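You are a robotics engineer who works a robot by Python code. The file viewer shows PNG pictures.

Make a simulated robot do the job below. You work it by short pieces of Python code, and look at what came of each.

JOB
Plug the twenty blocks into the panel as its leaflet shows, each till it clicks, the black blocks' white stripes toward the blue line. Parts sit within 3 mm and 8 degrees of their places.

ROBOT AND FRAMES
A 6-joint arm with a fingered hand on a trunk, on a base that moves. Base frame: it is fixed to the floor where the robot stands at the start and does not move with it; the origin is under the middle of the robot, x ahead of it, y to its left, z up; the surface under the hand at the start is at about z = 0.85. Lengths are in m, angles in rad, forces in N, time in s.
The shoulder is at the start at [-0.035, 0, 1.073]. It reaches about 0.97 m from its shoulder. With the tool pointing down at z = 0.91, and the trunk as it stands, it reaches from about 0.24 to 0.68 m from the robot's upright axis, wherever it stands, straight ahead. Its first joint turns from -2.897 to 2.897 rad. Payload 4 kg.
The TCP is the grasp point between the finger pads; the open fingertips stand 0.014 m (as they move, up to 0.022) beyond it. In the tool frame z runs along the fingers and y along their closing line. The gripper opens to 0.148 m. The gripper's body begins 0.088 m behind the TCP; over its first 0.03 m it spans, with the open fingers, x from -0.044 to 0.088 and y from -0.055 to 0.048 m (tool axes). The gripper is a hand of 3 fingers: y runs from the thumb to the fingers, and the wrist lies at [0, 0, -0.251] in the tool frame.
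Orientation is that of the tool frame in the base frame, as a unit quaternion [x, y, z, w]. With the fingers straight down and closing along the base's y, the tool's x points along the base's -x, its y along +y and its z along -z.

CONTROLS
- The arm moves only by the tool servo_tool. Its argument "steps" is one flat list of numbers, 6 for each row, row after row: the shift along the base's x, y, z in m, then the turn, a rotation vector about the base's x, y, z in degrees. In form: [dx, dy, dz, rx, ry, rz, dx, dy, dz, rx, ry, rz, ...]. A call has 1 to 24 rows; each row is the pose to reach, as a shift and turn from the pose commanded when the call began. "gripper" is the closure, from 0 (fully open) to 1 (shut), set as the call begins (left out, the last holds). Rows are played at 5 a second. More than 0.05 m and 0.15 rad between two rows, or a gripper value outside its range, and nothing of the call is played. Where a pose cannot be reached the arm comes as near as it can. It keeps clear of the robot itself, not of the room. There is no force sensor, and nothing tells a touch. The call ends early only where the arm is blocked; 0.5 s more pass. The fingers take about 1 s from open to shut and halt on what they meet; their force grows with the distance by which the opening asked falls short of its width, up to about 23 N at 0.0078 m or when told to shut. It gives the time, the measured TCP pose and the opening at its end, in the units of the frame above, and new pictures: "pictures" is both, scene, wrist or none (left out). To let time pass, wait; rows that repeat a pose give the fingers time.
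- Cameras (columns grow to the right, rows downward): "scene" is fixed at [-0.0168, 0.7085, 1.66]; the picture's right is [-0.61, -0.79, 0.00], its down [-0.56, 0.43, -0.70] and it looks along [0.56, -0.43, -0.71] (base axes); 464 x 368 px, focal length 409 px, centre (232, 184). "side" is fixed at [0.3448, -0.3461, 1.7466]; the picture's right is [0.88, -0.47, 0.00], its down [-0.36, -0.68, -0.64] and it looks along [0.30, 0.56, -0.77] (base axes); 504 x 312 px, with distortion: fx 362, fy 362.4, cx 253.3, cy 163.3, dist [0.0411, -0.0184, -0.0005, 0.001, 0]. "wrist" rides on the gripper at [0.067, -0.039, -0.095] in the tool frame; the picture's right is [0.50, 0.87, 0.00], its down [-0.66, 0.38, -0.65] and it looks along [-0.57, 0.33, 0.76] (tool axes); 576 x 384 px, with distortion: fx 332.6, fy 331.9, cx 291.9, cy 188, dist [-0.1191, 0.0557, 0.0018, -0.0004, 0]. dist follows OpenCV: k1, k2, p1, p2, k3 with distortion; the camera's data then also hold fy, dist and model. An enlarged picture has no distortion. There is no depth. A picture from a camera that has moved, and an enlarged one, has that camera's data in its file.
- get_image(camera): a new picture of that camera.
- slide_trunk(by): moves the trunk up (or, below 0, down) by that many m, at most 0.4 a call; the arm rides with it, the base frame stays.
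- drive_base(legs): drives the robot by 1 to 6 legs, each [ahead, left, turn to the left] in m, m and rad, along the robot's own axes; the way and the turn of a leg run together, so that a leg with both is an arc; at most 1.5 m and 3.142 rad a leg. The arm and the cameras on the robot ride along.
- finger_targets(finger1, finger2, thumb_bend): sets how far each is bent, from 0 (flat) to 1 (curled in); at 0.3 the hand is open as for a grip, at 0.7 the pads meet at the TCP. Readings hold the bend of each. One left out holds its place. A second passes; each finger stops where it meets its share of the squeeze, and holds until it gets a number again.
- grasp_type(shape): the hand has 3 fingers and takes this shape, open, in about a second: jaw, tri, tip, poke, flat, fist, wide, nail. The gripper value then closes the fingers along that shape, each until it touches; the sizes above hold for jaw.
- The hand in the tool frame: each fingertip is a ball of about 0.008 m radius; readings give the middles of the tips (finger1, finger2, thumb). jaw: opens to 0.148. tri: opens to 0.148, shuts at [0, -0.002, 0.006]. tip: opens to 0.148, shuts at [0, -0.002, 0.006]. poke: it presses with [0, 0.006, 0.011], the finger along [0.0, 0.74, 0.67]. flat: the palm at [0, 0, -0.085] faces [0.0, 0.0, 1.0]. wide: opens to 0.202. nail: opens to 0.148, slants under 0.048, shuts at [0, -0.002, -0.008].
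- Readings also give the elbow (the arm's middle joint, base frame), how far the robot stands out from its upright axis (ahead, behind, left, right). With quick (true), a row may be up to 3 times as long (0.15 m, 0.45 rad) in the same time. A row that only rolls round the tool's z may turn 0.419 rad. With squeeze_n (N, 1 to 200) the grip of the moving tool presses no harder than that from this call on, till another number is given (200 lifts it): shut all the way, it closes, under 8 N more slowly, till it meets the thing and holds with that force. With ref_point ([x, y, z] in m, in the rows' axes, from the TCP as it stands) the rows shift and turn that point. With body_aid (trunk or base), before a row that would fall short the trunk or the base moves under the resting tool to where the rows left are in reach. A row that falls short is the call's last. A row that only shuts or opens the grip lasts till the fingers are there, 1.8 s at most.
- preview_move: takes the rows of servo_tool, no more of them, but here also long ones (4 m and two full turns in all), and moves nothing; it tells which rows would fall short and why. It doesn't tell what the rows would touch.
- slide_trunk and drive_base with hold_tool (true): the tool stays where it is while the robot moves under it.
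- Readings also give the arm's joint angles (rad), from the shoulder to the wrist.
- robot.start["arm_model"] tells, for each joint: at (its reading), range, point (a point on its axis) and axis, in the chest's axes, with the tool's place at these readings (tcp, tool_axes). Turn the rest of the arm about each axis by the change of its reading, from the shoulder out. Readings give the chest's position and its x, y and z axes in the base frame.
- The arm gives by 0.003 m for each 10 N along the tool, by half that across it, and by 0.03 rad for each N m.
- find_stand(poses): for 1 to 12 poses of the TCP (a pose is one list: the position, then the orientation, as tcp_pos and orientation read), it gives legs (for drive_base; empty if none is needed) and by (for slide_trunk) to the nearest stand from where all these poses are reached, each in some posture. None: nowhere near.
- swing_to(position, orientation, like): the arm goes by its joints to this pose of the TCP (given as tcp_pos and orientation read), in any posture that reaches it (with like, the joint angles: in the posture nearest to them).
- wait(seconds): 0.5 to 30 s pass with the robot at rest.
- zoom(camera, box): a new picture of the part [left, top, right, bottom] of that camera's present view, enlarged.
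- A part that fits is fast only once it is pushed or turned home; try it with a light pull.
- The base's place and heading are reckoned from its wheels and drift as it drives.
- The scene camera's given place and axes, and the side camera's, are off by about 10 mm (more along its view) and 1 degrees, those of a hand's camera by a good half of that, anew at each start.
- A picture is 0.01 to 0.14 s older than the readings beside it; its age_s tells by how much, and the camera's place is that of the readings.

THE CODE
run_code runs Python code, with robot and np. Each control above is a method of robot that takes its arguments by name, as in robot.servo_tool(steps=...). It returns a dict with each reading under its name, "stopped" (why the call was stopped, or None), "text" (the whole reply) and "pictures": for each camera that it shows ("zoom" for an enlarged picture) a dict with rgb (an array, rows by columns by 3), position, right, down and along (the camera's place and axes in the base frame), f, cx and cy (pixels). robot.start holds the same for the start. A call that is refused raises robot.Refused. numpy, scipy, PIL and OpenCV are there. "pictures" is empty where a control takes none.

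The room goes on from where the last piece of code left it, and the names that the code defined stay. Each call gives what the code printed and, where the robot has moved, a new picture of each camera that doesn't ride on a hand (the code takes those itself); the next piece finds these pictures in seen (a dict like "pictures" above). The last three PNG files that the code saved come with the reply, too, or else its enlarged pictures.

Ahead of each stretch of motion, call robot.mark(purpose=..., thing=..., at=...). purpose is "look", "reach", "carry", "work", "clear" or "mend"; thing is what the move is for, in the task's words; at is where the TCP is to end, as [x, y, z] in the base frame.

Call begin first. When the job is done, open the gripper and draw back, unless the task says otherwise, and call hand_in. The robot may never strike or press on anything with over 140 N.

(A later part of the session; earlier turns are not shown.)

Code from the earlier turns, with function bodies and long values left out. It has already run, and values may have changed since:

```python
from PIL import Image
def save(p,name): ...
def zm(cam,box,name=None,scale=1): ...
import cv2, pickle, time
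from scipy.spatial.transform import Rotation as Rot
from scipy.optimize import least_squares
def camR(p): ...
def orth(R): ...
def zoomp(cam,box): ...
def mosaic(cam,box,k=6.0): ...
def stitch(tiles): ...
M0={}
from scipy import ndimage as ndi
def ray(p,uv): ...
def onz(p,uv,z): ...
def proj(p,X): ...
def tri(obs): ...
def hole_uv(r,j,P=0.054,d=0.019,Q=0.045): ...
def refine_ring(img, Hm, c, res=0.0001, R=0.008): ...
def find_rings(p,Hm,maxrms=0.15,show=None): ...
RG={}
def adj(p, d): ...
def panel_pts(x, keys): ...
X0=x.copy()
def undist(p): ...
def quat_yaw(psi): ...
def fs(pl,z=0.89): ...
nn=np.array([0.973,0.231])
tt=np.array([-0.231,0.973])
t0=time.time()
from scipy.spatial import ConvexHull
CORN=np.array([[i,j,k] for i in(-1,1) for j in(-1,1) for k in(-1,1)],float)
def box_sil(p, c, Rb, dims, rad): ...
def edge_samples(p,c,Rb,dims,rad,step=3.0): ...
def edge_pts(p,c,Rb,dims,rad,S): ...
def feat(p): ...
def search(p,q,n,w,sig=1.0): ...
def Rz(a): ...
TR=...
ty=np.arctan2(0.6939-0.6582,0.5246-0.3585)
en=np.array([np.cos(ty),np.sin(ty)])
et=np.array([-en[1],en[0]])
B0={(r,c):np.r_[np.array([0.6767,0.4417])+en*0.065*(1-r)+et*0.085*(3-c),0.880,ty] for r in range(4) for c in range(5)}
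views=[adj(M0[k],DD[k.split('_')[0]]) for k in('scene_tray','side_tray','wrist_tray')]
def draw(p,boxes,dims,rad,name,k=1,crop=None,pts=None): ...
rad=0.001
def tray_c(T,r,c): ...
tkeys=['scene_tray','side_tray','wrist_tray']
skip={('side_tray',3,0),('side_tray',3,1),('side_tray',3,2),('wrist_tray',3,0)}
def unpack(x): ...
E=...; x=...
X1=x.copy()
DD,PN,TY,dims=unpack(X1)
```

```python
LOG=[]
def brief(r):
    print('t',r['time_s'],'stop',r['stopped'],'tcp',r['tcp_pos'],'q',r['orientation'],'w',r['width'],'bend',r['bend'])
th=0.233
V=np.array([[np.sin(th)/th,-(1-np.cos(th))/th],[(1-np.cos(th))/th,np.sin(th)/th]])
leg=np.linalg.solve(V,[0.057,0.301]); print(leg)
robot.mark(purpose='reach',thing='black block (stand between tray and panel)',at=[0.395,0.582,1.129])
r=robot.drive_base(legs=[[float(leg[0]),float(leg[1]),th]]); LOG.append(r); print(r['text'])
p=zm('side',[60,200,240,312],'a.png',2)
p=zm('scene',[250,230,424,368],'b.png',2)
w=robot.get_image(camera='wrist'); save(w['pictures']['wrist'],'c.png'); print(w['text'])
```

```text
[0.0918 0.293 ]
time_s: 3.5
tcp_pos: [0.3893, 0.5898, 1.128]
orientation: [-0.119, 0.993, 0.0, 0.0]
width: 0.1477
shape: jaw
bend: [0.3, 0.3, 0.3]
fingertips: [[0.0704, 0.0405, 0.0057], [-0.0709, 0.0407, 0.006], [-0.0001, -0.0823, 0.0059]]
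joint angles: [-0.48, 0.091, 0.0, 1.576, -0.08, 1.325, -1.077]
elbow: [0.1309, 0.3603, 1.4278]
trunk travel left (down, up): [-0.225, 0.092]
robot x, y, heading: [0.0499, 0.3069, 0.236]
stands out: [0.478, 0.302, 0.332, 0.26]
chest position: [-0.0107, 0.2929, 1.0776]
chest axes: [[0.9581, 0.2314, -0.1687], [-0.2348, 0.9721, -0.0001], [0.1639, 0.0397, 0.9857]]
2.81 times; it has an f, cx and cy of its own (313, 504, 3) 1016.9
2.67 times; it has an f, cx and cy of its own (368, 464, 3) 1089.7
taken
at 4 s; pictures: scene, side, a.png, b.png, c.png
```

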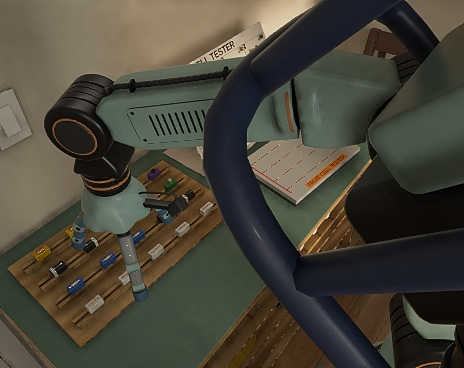

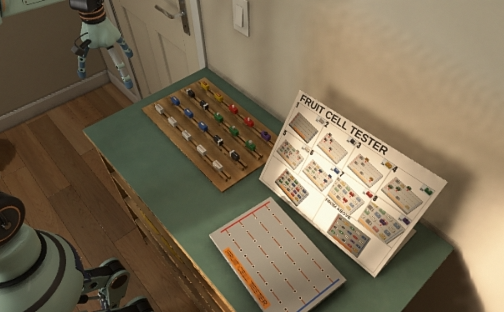

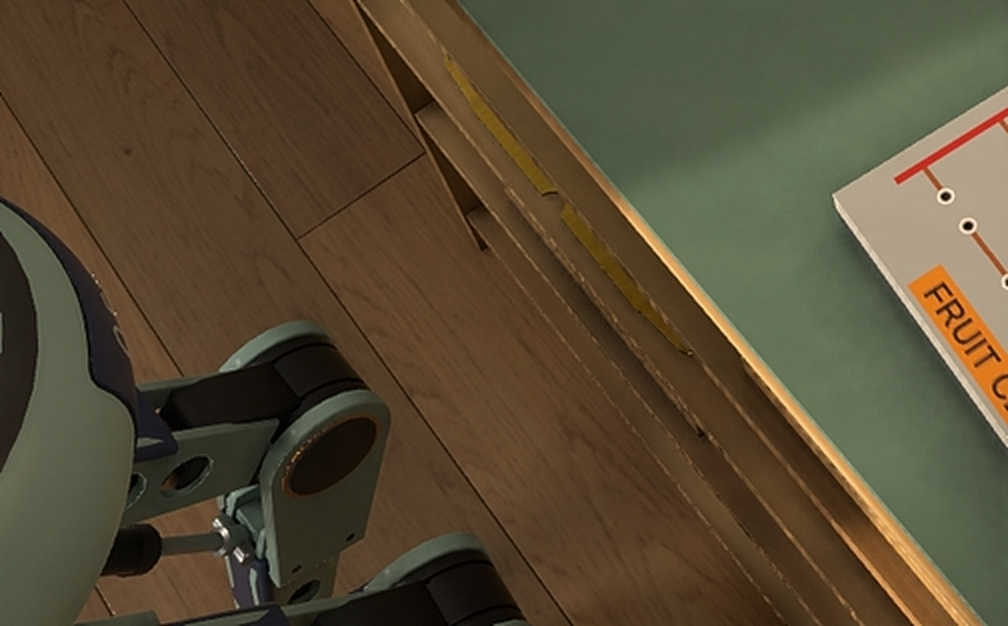

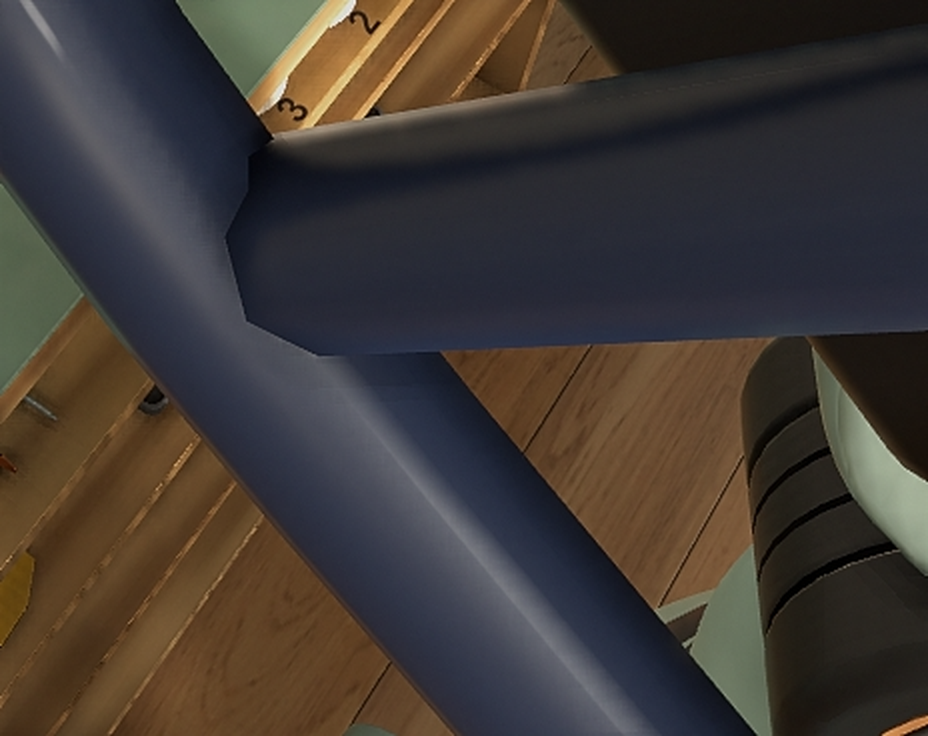

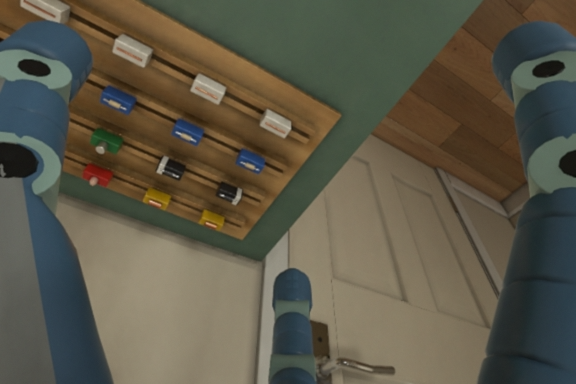

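```python
sd_=adj(zoomp('side',[60,200,240,312]),DD['side'])
sc_=adj(robot.start['pictures']['scene'],DD['scene'])
uvs=(330+495/2/3.463,262+603/2/3.463); uvd=(331/2,456/2)
bx,by,bh=r['robot x, y, heading']
def f(v):
    x_,a,z_=v
    X1_=np.array([x_,-a,z_]); X2_=np.array([bx,by,0])+Rz(bh)@np.array([x_,a,z_])
    return np.r_[proj(sc_,X1_)[0]-uvs,(proj(sd_,X2_)[0]-uvd)/2.8]
s=least_squares(f,[0.1,0.05,0.4]); print('knee',s.x,s.fun)
Xk=np.array([bx,by,0])+Rz(bh)@s.x
print('knee radius',(60/2)/sd_['f']*np.linalg.norm(Xk-sd_['position']))
for uv in [(484/2,248/2),(785/2,620/2)]: 
    X=onz(sd_,uv,0.0); print('foot',X,X[:2]@nn,X[:2]@tt)
for uv in [(455/2,0),(980/2,622/2)]:
    X=onz(sd_,uv,0.85); print('top edge',X,X[:2]@nn,X[:2]@tt)
print('base n,t',np.array([bx,by])@nn,np.array([bx,by])@tt)
M1=mosaic('wrist',[60,20,330,240],3); save(M1,'a.png')
p=zm('side',[0,180,212,312],'b.png',2)
print(M1['position'],camR(M1))
```

```text
knee [0.095  0.088  0.3186] [ 0.0801 -0.0505  0.0905  0.0732]
knee radius 0.04787492018356371
foot [0.2519 0.714  0.    ] 0.40999835202085116 0.6365593479164176
foot [0.3687 0.2659 0.    ] 0.4201998727138736 0.17352019815429837
top edge [0.3259 0.3451 0.85  ] 0.3968580193631578 0.26051924922613906
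top edge [ 0.428  -0.0696  0.85  ] 0.40039683203959225 -0.16660401123494273
base n,t 0.1194466 0.2870868
2.38 times; it has an f, cx and cy of its own (313, 504, 3) 863.3
[0.3333 0.5362 1.222 ] [[-0.6892  0.7245  0.0009]
 [ 0.5484  0.5208  0.6543]
 [ 0.4736  0.4515 -0.7562]]
at 4 s; pictures: a.png, b.png
```

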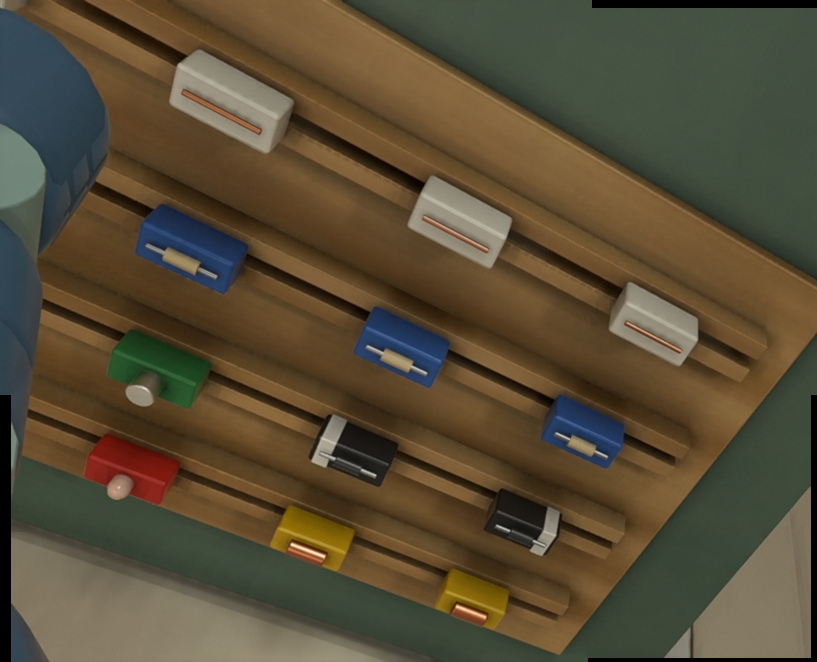

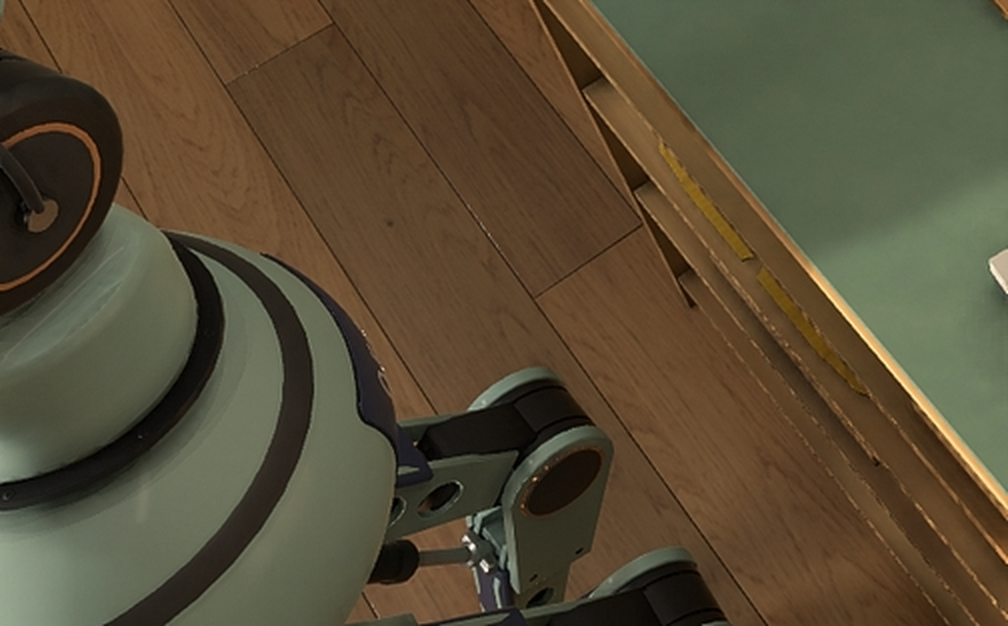

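```python
im=Image.fromarray(seen['scene']['rgb']).resize((928,736),Image.LANCZOS); im.save('a.png')
p=zm('scene',[232,0,464,184],'b.png',2)
p=zm('side',[0,0,252,156],'c.png',2)
scn=adj(seen['scene'],DD['scene'])
print(proj(scn,[r['elbow'],r['chest position'],np.array(r['tcp_pos'])+[0,0,.251]]))
```

```text
2.00 times; it has an f, cx and cy of its own (368, 464, 3) 817.3
2.02 times; it has an f, cx and cy of its own (313, 504, 3) 731.2
[[427.6905 115.3096]
 [458.6761 348.67  ]
 [ 90.7574 116.7875]]
at 4 s; pictures: a.png, b.png, c.png
```

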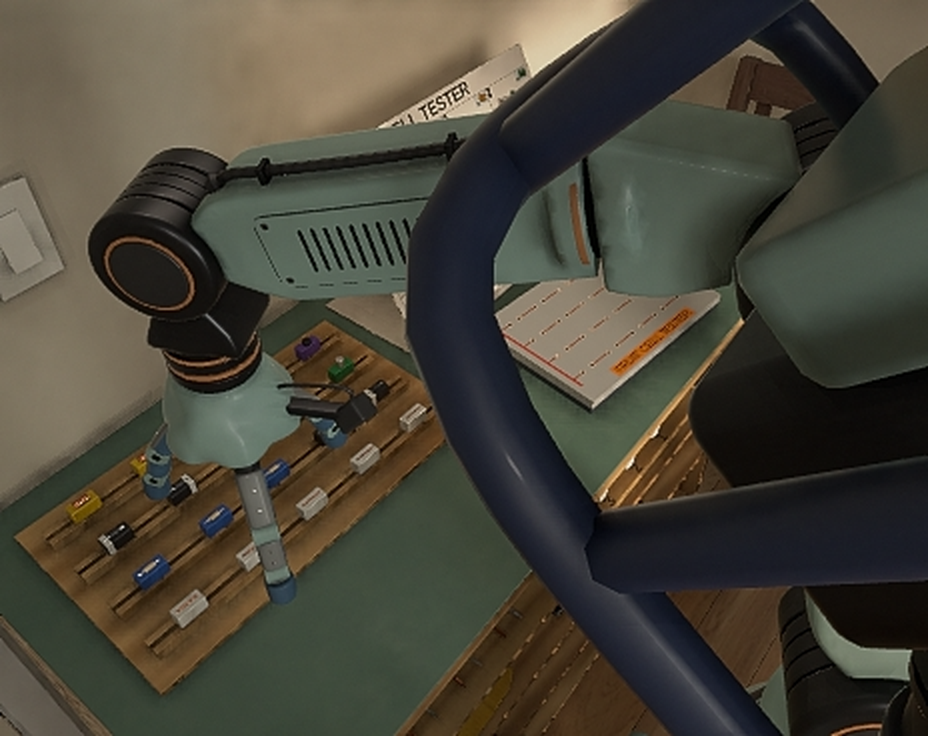

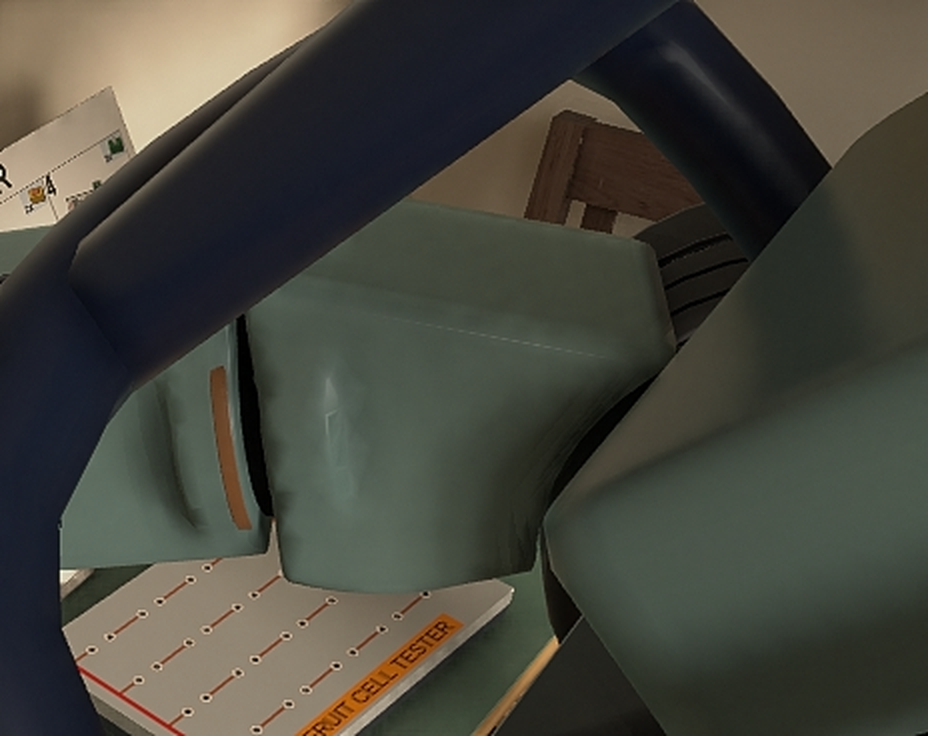

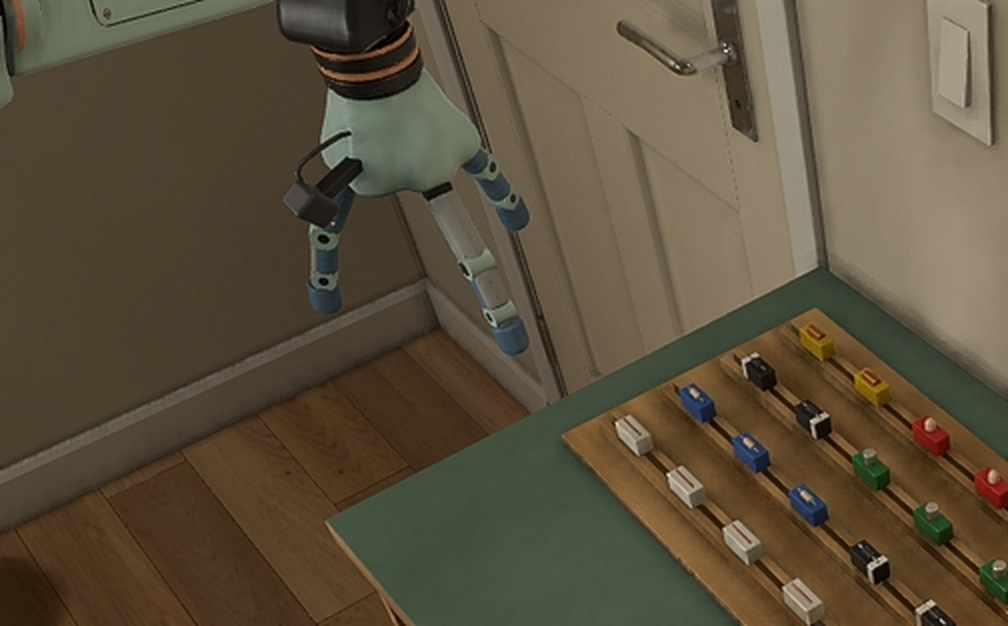

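```python
def slot_c(PN,r,c):
    return panel_pts(PN,[(r,2*c),(r,2*c+1)]).mean(0)
cur=r
hd=np.array([np.cos(bh),np.sin(bh),0]); lf=np.array([-hd[1],hd[0],0])
sh=np.array(cur['chest position'])+0.03*np.array(cur['chest axes'][0]); print(sh)
far={'y00':tray_c(TY,0,0),'y01':tray_c(TY,0,1),'r02':tray_c(TY,0,2),'p04':tray_c(TY,0,4),'k10':tray_c(TY,1,0),'s04':slot_c(PN,0,4),'s14':slot_c(PN,1,4),'s03':slot_c(PN,0,3),'s34':slot_c(PN,3,4)}
for d,l in ((0.07,0),(0.09,0),(0.10,0),(0.10,0.01),(0.11,0)):
    print(d,l,{k:round(float(np.linalg.norm((v-sh-d*hd-l*lf)[:2])),3) for k,v in far.items()})
for d in (0.09,0.10):
  for k in ('y00','s04'):
    for z_ in (0.885,0.925,0.95):
        tgt=far[k]-d*hd; tgt[2]=z_
        a=robot.preview_move(steps=[float(v) for v in list(tgt-np.array(cur['tcp_pos']))+[0,0,-92]]); print(d,k,z_,a['text'].split('\n')[0][:200])
```

```text
[0.018  0.2998 1.0725]
0.07 0 {'y00': 0.715, 'y01': 0.689, 'r02': 0.674, 'p04': 0.674, 'k10': 0.654, 's04': 0.708, 's14': 0.677, 's03': 0.672, 's34': 0.62}
0.09 0 {'y00': 0.696, 'y01': 0.67, 'r02': 0.654, 'p04': 0.654, 'k10': 0.636, 's04': 0.696, 's14': 0.665, 's03': 0.659, 's34': 0.609}
0.1 0 {'y00': 0.687, 'y01': 0.66, 'r02': 0.644, 'p04': 0.645, 'k10': 0.627, 's04': 0.689, 's14': 0.659, 's03': 0.652, 's34': 0.604}
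0.1 0.01 {'y00': 0.683, 'y01': 0.658, 'r02': 0.643, 'p04': 0.646, 'k10': 0.623, 's04': 0.697, 's14': 0.667, 's03': 0.659, 's34': 0.613}
0.11 0 {'y00': 0.677, 'y01': 0.65, 'r02': 0.634, 'p04': 0.635, 'k10': 0.617, 's04': 0.683, 's14': 0.653, 's03': 0.645, 's34': 0.6}
0.09 y00 0.885 every row is in reach
0.09 y00 0.925 every row is in reach
0.09 y00 0.95 every row is in reach
0.09 s04 0.885 every row is in reach
0.09 s04 0.925 every row is in reach
0.09 s04 0.95 every row is in reach
0.1 y00 0.885 every row is in reach
0.1 y00 0.925 every row is in reach
0.1 y00 0.95 every row is in reach
0.1 s04 0.885 every row is in reach
0.1 s04 0.925 every row is in reach
0.1 s04 0.95 every row is in reach
at 4 s; pictures: scene, side
```

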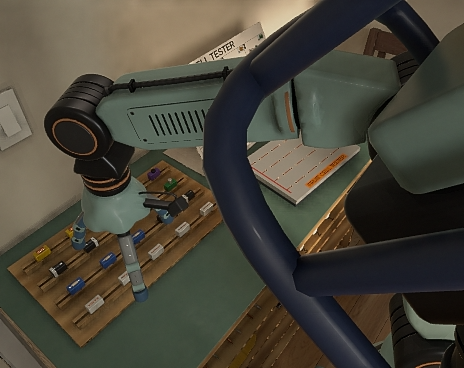

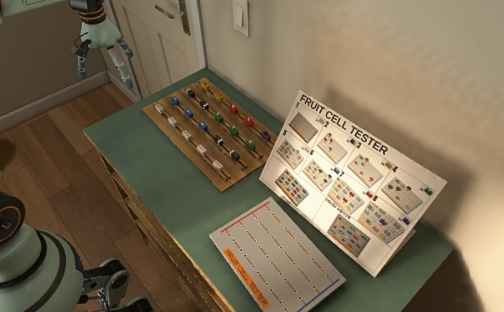

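```python
dims=np.array([0.016,0.034,0.018]); rad=0.0015
def tray_edges(p,T,keys,w,step=4):
    E=[]
    for (r_,c_) in keys:
        cc=tray_c(T,r_,c_)
        if ((cc-p['position'])@p['along'])<0.03: continue
        u=proj(p,cc)[0]
        if not(0<u[0]<p['rgb'].shape[1] and 0<u[1]<p['rgb'].shape[0]): continue
        S=edge_samples(p,cc,Rz(T[3]),dims,rad,step); q,n=edge_pts(p,cc,Rz(T[3]),dims,rad,S)
        e,g=search(p,q,n,w,max(0.6,w/8)); ok=g>0.03/max(1,w/5)
        if ok.sum()>5: E.append((r_,c_,S[ok],e[ok]))
    return E
def tray_res(p,T,E):
    out=[]
    for r_,c_,S,e in E:
        q,n=edge_pts(p,tray_c(T,r_,c_),Rz(T[3]),dims,rad,S); out.append(((q-e)*n).sum(1))
    return np.concatenate(out)
def fit_tray(p,T,keys,ws=(20,12,6,3,3)):
    T=np.array(T,float)
    for w in ws:
        E=tray_edges(p,T,keys,w)
        s=least_squares(lambda y:tray_res(p,y,E),T,x_scale=0.001,loss='cauchy',f_scale=w/5); T=s.x
    return T,E,s
feat(M1); pw=adj(M1,DD['wrist'])
T1,E1,s=fit_tray(pw,TY,[k for k in B0 if k[1]<3]); print(T1,T1-TY,np.median(np.abs(s.fun)))
_=draw(pw,[(tray_c(T1,*k),Rz(T1[3])) for k in B0],dims,rad,'a.png')
```

```text
[0.6734 0.443  0.8807 0.2149] [-0.003   0.0013  0.0002  0.0022] 0.26222645974818537
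at 4 s; pictures: a.png
```

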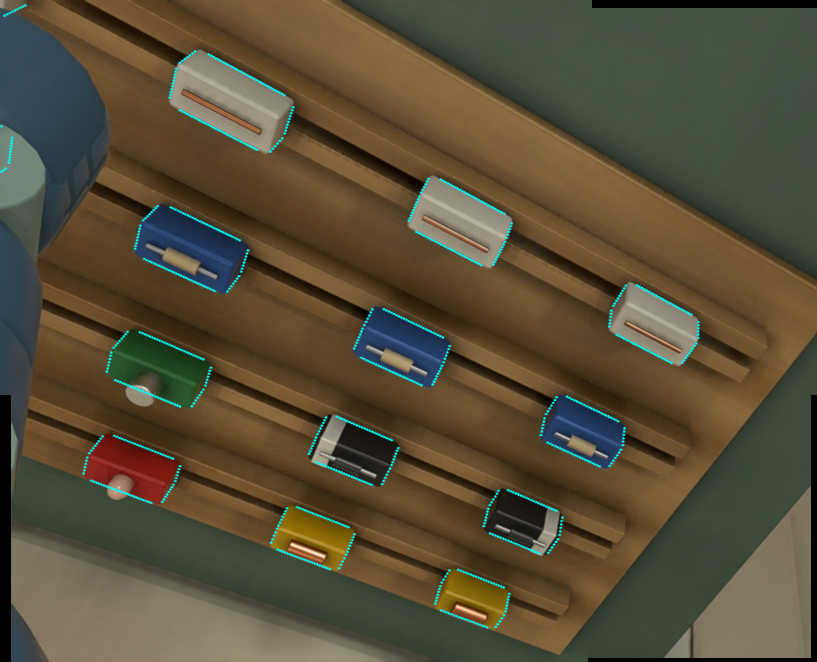

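```python
robot.mark(purpose='reach',thing='black block (stand between tray and panel)',at=[0.482,0.612,1.128])
r=robot.drive_base(legs=[[0.095,0.0,0.0]]); LOG.append(r); print(r['text'])
p=zm('side',[60,200,240,312],'a.png',2)
M2=mosaic('wrist',[60,10,330,220],3); save(M2,'b.png')
```

```text
time_s: 6.2
tcp_pos: [0.4103, 0.5953, 1.129]
orientation: [-0.119, 0.993, 0.0, 0.0]
width: 0.1477
shape: jaw
bend: [0.3, 0.3, 0.3]
fingertips: [[0.0704, 0.0405, 0.0057], [-0.0709, 0.0407, 0.006], [-0.0001, -0.0823, 0.0059]]
joint angles: [-0.48, 0.091, 0.0, 1.576, -0.08, 1.325, -1.077]
elbow: [0.1541, 0.3668, 1.4242]
trunk travel left (down, up): [-0.225, 0.092]
robot x, y, heading: [0.0711, 0.3124, 0.24]
stands out: [0.478, 0.302, 0.332, 0.26]
chest position: [0.0105, 0.2983, 1.0774]
chest axes: [[0.9581, 0.2315, -0.1686], [-0.2349, 0.972, 0.0], [0.1639, 0.0396, 0.9857]]
stopped in leg 1: the robot was blocked (the scanner: something stands in the base's way); the commanded pose is now the measured one
2.81 times; it has an f, cx and cy of its own (313, 504, 3) 1016.9
at 6 s; pictures: scene, side, a.png, b.png
```

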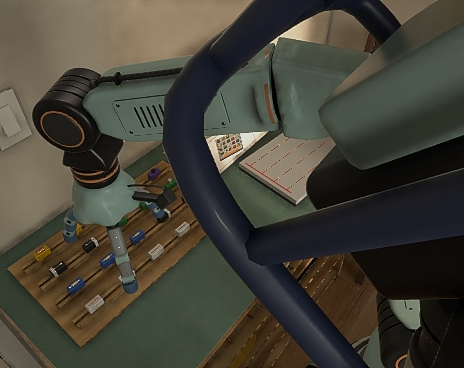

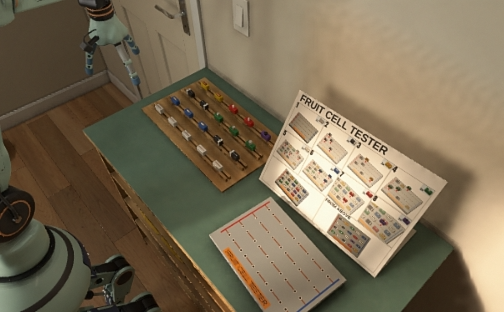

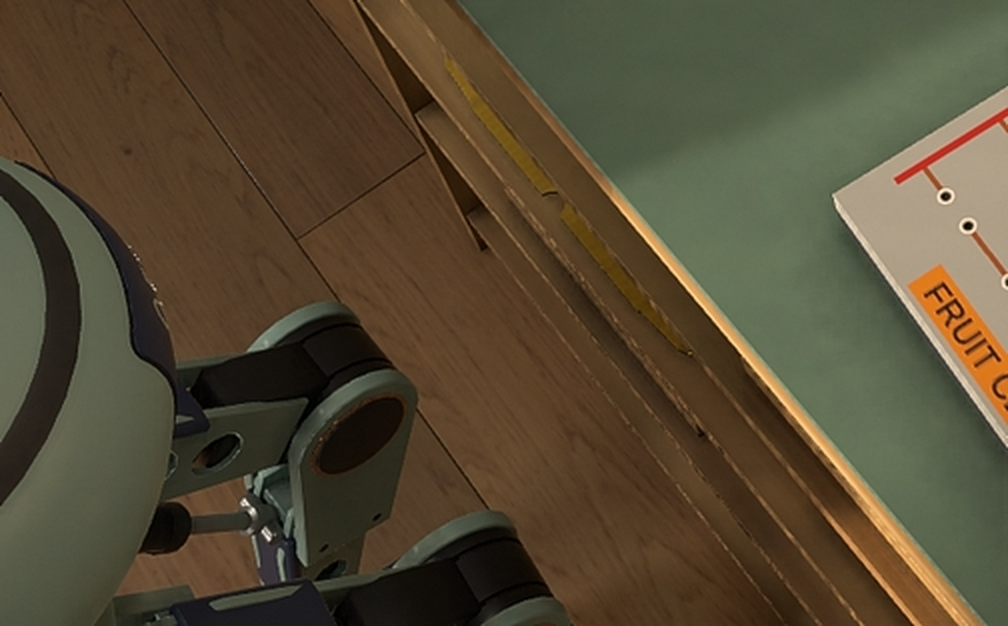

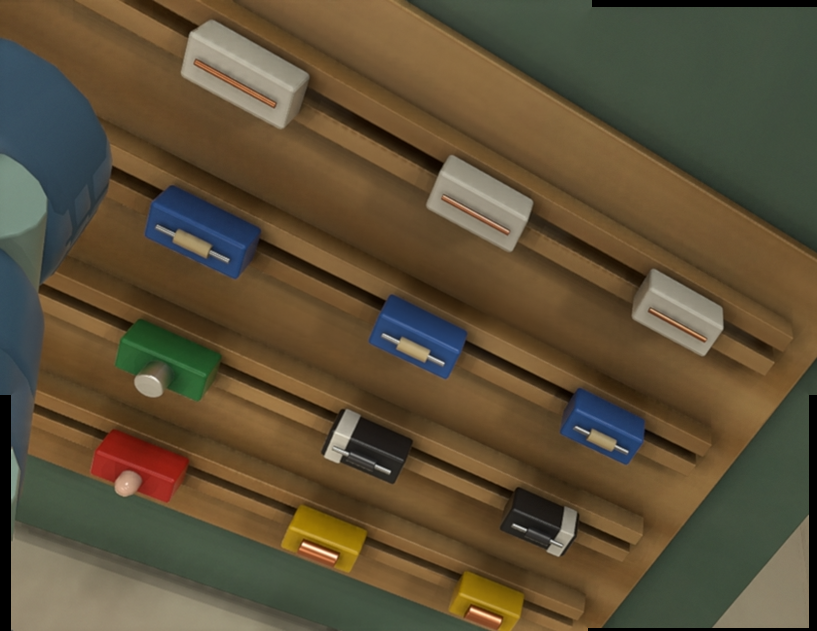

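```python
cur=r; bx,by,bh=r['robot x, y, heading']
sh=np.array(cur['chest position'])+0.03*np.array(cur['chest axes'][0]); print(sh)
p0=np.array(cur['tcp_pos'])
for az in (0.0,-0.8):
  for R_ in (0.70,0.71,0.715,0.72,0.725,0.73,0.735,0.74,0.75):
    tgt=sh+R_*np.array([np.cos(bh+az),np.sin(bh+az),0]); tgt[2]=0.887
    a=robot.preview_move(steps=[float(v) for v in list(tgt-p0)+[0,0,-92]]); print(az,R_,a['text'].split('\n')[0][:230])
feat(M2); pw=adj(M2,DD['wrist'])
T2,E2,s=fit_tray(pw,T1,[k for k in B0 if k[1]<3]); print(T2,T2-TY,np.median(np.abs(s.fun)))
```

```text
[0.0392 0.3052 1.0723]
0.0 0.7 every row is in reach
0.0 0.71 every row is in reach
0.0 0.715 every row is in reach
0.0 0.72 every row is in reach
0.0 0.725 would fall short: row 1 (row 1: the arm is stretched; short by 0.008 m and 0.035 rad; the last pose is in reach with the trunk moved by 0.05 m; with body_aid the robot looks for a place from which the rows are in reach)
0.0 0.73 would fall short: row 1 (row 1: the arm is stretched; short by 0.016 m and 0.052 rad; the last pose is in reach with the trunk moved by 0.05 m; with body_aid the robot looks for a place from which the rows are in reach)
0.0 0.735 would fall short: row 1 (row 1: the arm is stretched; short by 0.023 m and 0.087 rad; the last pose is in reach with the trunk moved by 0.05 m; with body_aid the robot looks for a place from which the rows are in reach)
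0.0 0.74 would fall short: row 1 (row 1: the arm is stretched; short by 0.031 m and 0.105 rad; no clear posture reaches the last pose from here; it does with the base 0.1 m ahead and 0.0 to the left; it does with the tool turned by [0.436,
0.0 0.75 would fall short: row 1 (row 1: the arm is stretched; short by 0.045 m and 0.157 rad; no clear posture reaches the last pose from here; it does with the base 0.1 m ahead and 0.0 to the left; it does with the tool turned by [0.436,
-0.8 0.7 every row is in reach
-0.8 0.71 every row is in reach
-0.8 0.715 every row is in reach
-0.8 0.72 every row is in reach
-0.8 0.725 would fall short: row 1 (row 1: the arm is stretched; short by 0.004 m and 0.0 rad; the last pose is in reach with the trunk moved by 0.05 m; with body_aid the robot looks for a place from which the rows are in reach)
-0.8 0.73 would fall short: row 1 (row 1: the arm is stretched; short by 0.011 m and 0.017 rad; the last pose is in reach with the trunk moved by 0.05 m; with body_aid the robot looks for a place from which the rows are in reach)
-0.8 0.735 would fall short: row 1 (row 1: the arm is stretched; short by 0.019 m and 0.035 rad; no clear posture reaches the last pose from here; it does with the base 0.1 m ahead and 0.0 to the left; it does with the tool turned by [0.105,
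-0.8 0.74 would fall short: row 1 (row 1: the arm is stretched; short by 0.025 m and 0.052 rad; no clear posture reaches the last pose from here; it does with the base 0.071 m ahead and -0.071 to the left; it does with the tool turned by [0
-0.8 0.75 would fall short: row 1 (row 1: the arm is stretched; short by 0.038 m and 0.07 rad; no clear posture reaches the last pose from here; it does with the base 0.071 m ahead and -0.071 to the left; it does with the tool turned by [0.
[0.6752 0.4423 0.88   0.2156] [-0.0012  0.0006 -0.0004  0.003 ] 0.2680330242888938
at 6 s; pictures: scene, side
```

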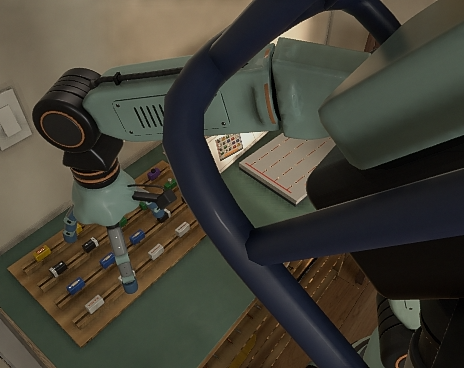

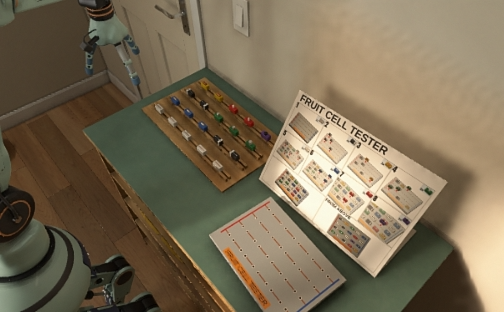

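```python
from scipy.interpolate import CubicSpline, PchipInterpolator
from scipy.spatial.transform import Slerp
RD=Rot.from_quat([0,1,0,0]).as_matrix()
CAM_T=None
def tool_of(r): return np.array(r['tcp_pos'],float),Rot.from_quat(r['orientation']).as_matrix()
def RA(yaw): return Rz(yaw-np.pi/2)@RD      # thumb toward the robot, tool y along yaw
def RB(yaw): return Rz(yaw+np.pi/2)@RD
def rows_of(poses):
    out=[]
    for p,R in poses:
        out+=list(p-CMD[0])+list(np.degrees(Rot.from_matrix(R@CMD[1].T).as_rotvec()))
    return [float(v) for v in out]
def play(poses,**kw):
    global CMD,LAST
    r=robot.servo_tool(steps=rows_of(poses),**kw); LOG.append(r); LAST=r
    if r['stopped'] or 'commanded pose is now' in r['text'] or 'short' in r['text']:
        print('!!',r['text']); CMD=tool_of(r); r['bad']=True
    else: CMD=(np.array(poses[-1][0],float),poses[-1][1].copy())
    return r
def prev(poses): return robot.preview_move(steps=rows_of(poses))['text'].split('\n')[0]
def gv(w): return float(np.clip(1-w/0.148,0,1))
def ease(n):
    s=np.arange(1,n+1)/n; return s*s*(3-2*s)
robot.mark(purpose='reach',thing='black block (trunk up for reach)',at=[0.41,0.595,1.129])
r=robot.slide_trunk(by=0.08,hold_tool=True); LOG.append(r); print(r['text'])
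sh=np.array(r['chest position'])+0.03*np.array(r['chest axes'][0]); print(sh)
CMD=tool_of(r)
tgt=tray_c(T2,2,3)+0.007*np.r_[np.cos(T2[3]),np.sin(T2[3]),0]; tgt[2]=0.935
Rt=RA(T2[3]); sl=Slerp([0,1],Rot.from_matrix([CMD[1],Rt]))
n=17; poses=[]
for s in ease(n):
    p=CMD[0]+(tgt-CMD[0])*np.array([1-(1-s)**1.4,1-(1-s)**1.4,s]); poses.append((p,sl(s).as_matrix()))
print(prev(poses))
robot.mark(purpose='reach',thing='black block',at=tgt.tolist())
r=play(poses,gripper=gv(0.044)); print(r['text']); print(CMD[0])
w=robot.get_image(camera='wrist')['pictures']['wrist']; Image.fromarray(w['rgb']).resize((1152,768),Image.LANCZOS).save('a.png')
print(w['position'],camR(w))
u=proj(adj(robot.start['pictures']['side'],DD['side']),tgt)[0]; p=zm('side',[u[0]-42,u[1]-30,u[0]+42,u[1]+22],'b.png',2)
u=proj(adj(robot.start['pictures']['scene'],DD['scene']),tgt)[0]; p=zm('scene',[u[0]-38,u[1]-35,u[0]+39,u[1]+26],'c.png',2)
```

```text
time_s: 7.9
tcp_pos: [0.4124, 0.5944, 1.1285]
orientation: [-0.119, 0.993, 0.0, 0.0]
width: 0.1477
shape: jaw
bend: [0.3, 0.3, 0.3]
fingertips: [[0.0704, 0.0405, 0.0057], [-0.0709, 0.0407, 0.006], [-0.0001, -0.0823, 0.0059]]
joint angles: [-0.464, 0.171, 0.0, 1.822, -0.045, 1.068, -1.086]
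elbow: [0.1686, 0.3822, 1.5123]
trunk travel left (down, up): [-0.305, 0.012]
robot x, y, heading: [0.0711, 0.3124, 0.24]
stands out: [0.479, 0.26, 0.332, 0.26]
chest position: [0.0336, 0.3043, 1.1619]
chest axes: [[0.9681, 0.2339, -0.0899], [-0.2349, 0.972, 0.0], [0.0874, 0.0211, 0.9959]]
[0.0626 0.3113 1.1592]
every row is in reach
time_s: 11.6
tcp_pos: [0.6169, 0.4307, 0.9344]
orientation: [0.628, 0.778, 0.0, 0.0]
width: 0.0448
shape: jaw
bend: [0.58, 0.58, 0.58]
fingertips: [[0.0259, 0.015, 0.0056], [-0.0258, 0.015, 0.0062], [0.0003, -0.0293, 0.0058]]
joint angles: [0.026, 0.696, 0.0, 1.539, 0.003, 0.815, -0.005]
elbow: [0.346, 0.3738, 1.3937]
joints allow a turn about the tool's z of: [2.967, -2.967]
trunk travel left (down, up): [-0.305, 0.012]
robot x, y, heading: [0.071, 0.3124, 0.24]
stands out: [0.606, 0.26, 0.332, 0.26]
chest position: [0.0308, 0.3043, 1.1606]
chest axes: [[0.968, 0.2339, -0.0908], [-0.2349, 0.972, 0.0], [0.0883, 0.0214, 0.9959]]
[0.6185 0.4299 0.935 ]
[0.5662 0.4879 1.0286] [[ 0.7408  0.6717  0.0003]
 [ 0.5078 -0.5604  0.6543]
 [ 0.4397 -0.4846 -0.7562]]
6.00 times; it has an f, cx and cy of its own (313, 504, 3) 2173.4
6.03 times; it has an f, cx and cy of its own (368, 464, 3) 2462.4
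at 12 s; pictures: scene, side, a.png, b.png, c.png
```

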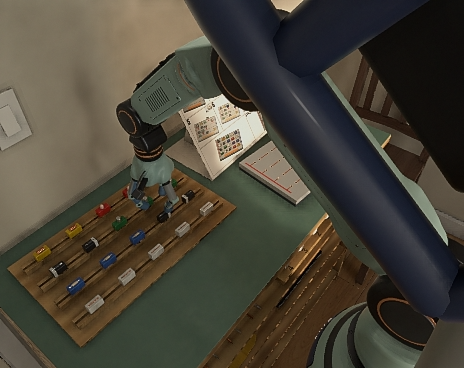

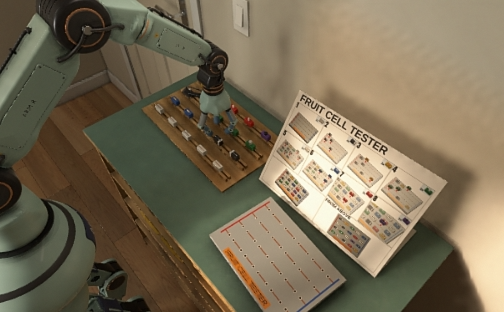

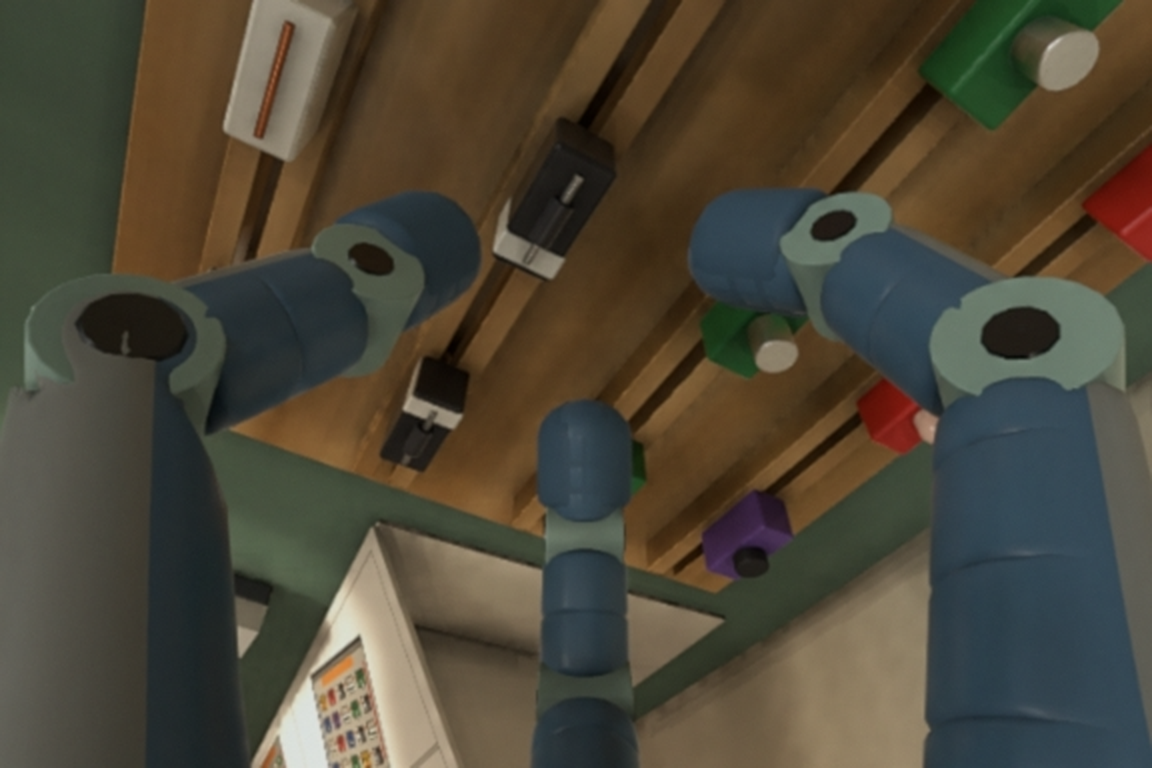

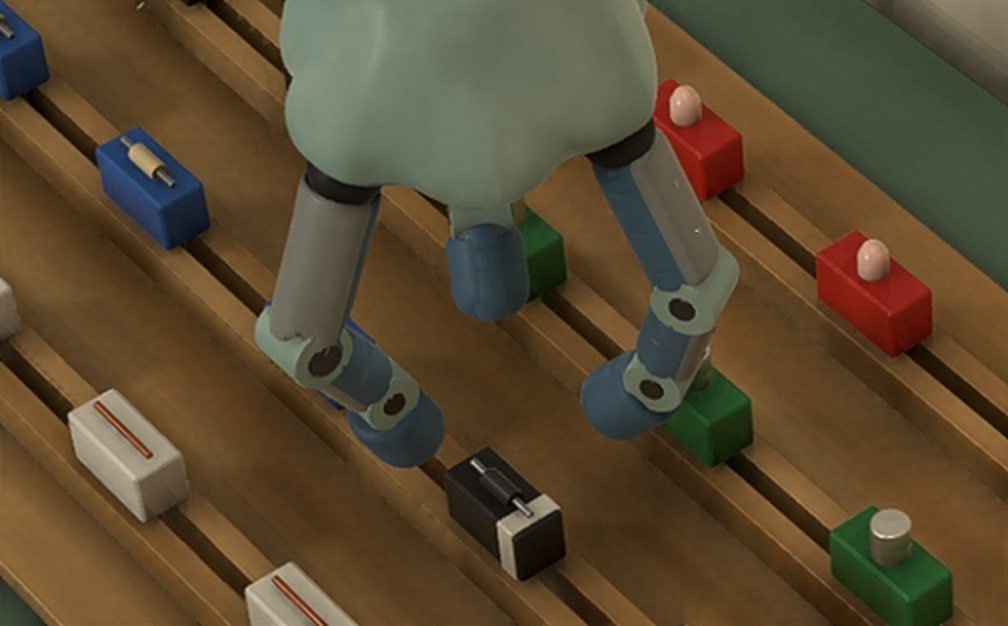

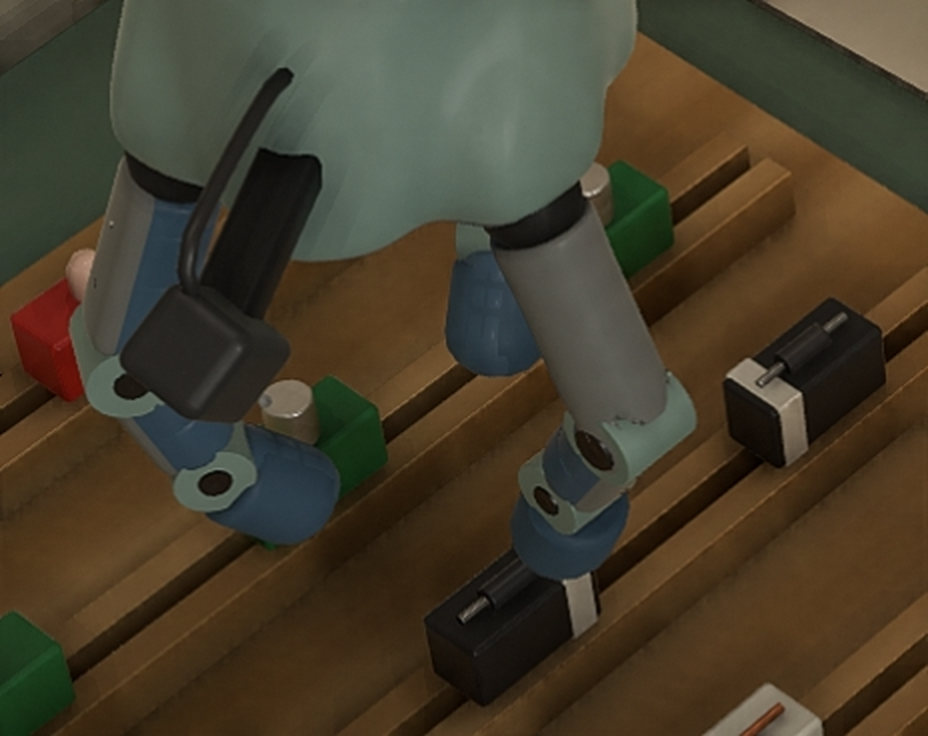

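```python
H3=LAST
M3=mosaic('wrist',[0,0,576,384],2.5); feat(M3); save(M3,'a.png'); print(M3['rgb'].shape,M3['f'],M3['cx'],M3['cy'])
pw=adj(M3,DD['wrist'])
T3,E3,s=fit_tray(pw,T2,[(3,3),(2,3),(2,4),(1,2),(0,4),(1,3)],ws=(25,15,8,4,4)); print(T3,T3-T2,np.median(np.abs(s.fun)))
_=draw(pw,[(tray_c(T3,*k),Rz(T3[3])) for k in [(3,3),(2,3),(2,4),(1,2),(0,4),(1,3),(0,3),(0,2)]],dims,rad,'a.png')
u=proj(adj(robot.start['pictures']['side'],DD['side']),tgt)[0]; S3=mosaic('side',[u[0]-42,u[1]-30,u[0]+42,u[1]+22])
u=proj(adj(robot.start['pictures']['scene'],DD['scene']),tgt)[0]; C3=mosaic('scene',[u[0]-38,u[1]-35,u[0]+39,u[1]+26])
for rr,pp in ((robot.start,M0['wrist_panel']),(LOG[0],M1),(LOG[1],M2),(H3,M3)):
    p_,R_=tool_of(rr); print((pp['position']-p_)@R_, (camR(pp)@R_).ravel())
for nm,pp in (('b',S3),('c',C3)):
    Image.fromarray(pp['rgb']).resize((pp['rgb'].shape[1]*2,pp['rgb'].shape[0]*2),Image.LANCZOS).save(nm+'.png'); print(pp['rgb'].shape)
```

```text
(957, 1438, 3) 775.3555555555555 727.2460038986354 471.14579212975116
[0.6765 0.4412 0.8802 0.2139] [ 0.0013 -0.0011  0.0002 -0.0017] 0.5222408153296236
[ 0.0666 -0.0387 -0.0925] [ 0.4971  0.8678 -0.0012 -0.6566  0.3751 -0.6545 -0.5676  0.3262  0.756 ]
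[ 0.0671 -0.0389 -0.094 ] [ 0.4985  0.8668 -0.0009 -0.6559  0.3765 -0.6543 -0.5669  0.3268  0.7562]
[ 0.0658 -0.0397 -0.0923] [ 0.4991  0.8666  0.0003 -0.6555  0.3777 -0.6539 -0.5668  0.3261  0.7566]
[ 0.0666 -0.0375 -0.0942] [ 0.5003  0.8658 -0.0003 -0.6549  0.3781 -0.6543 -0.5665  0.3276  0.7562]
(313, 504, 3)
(368, 464, 3)
at 12 s; pictures: a.png, b.png, c.png
```

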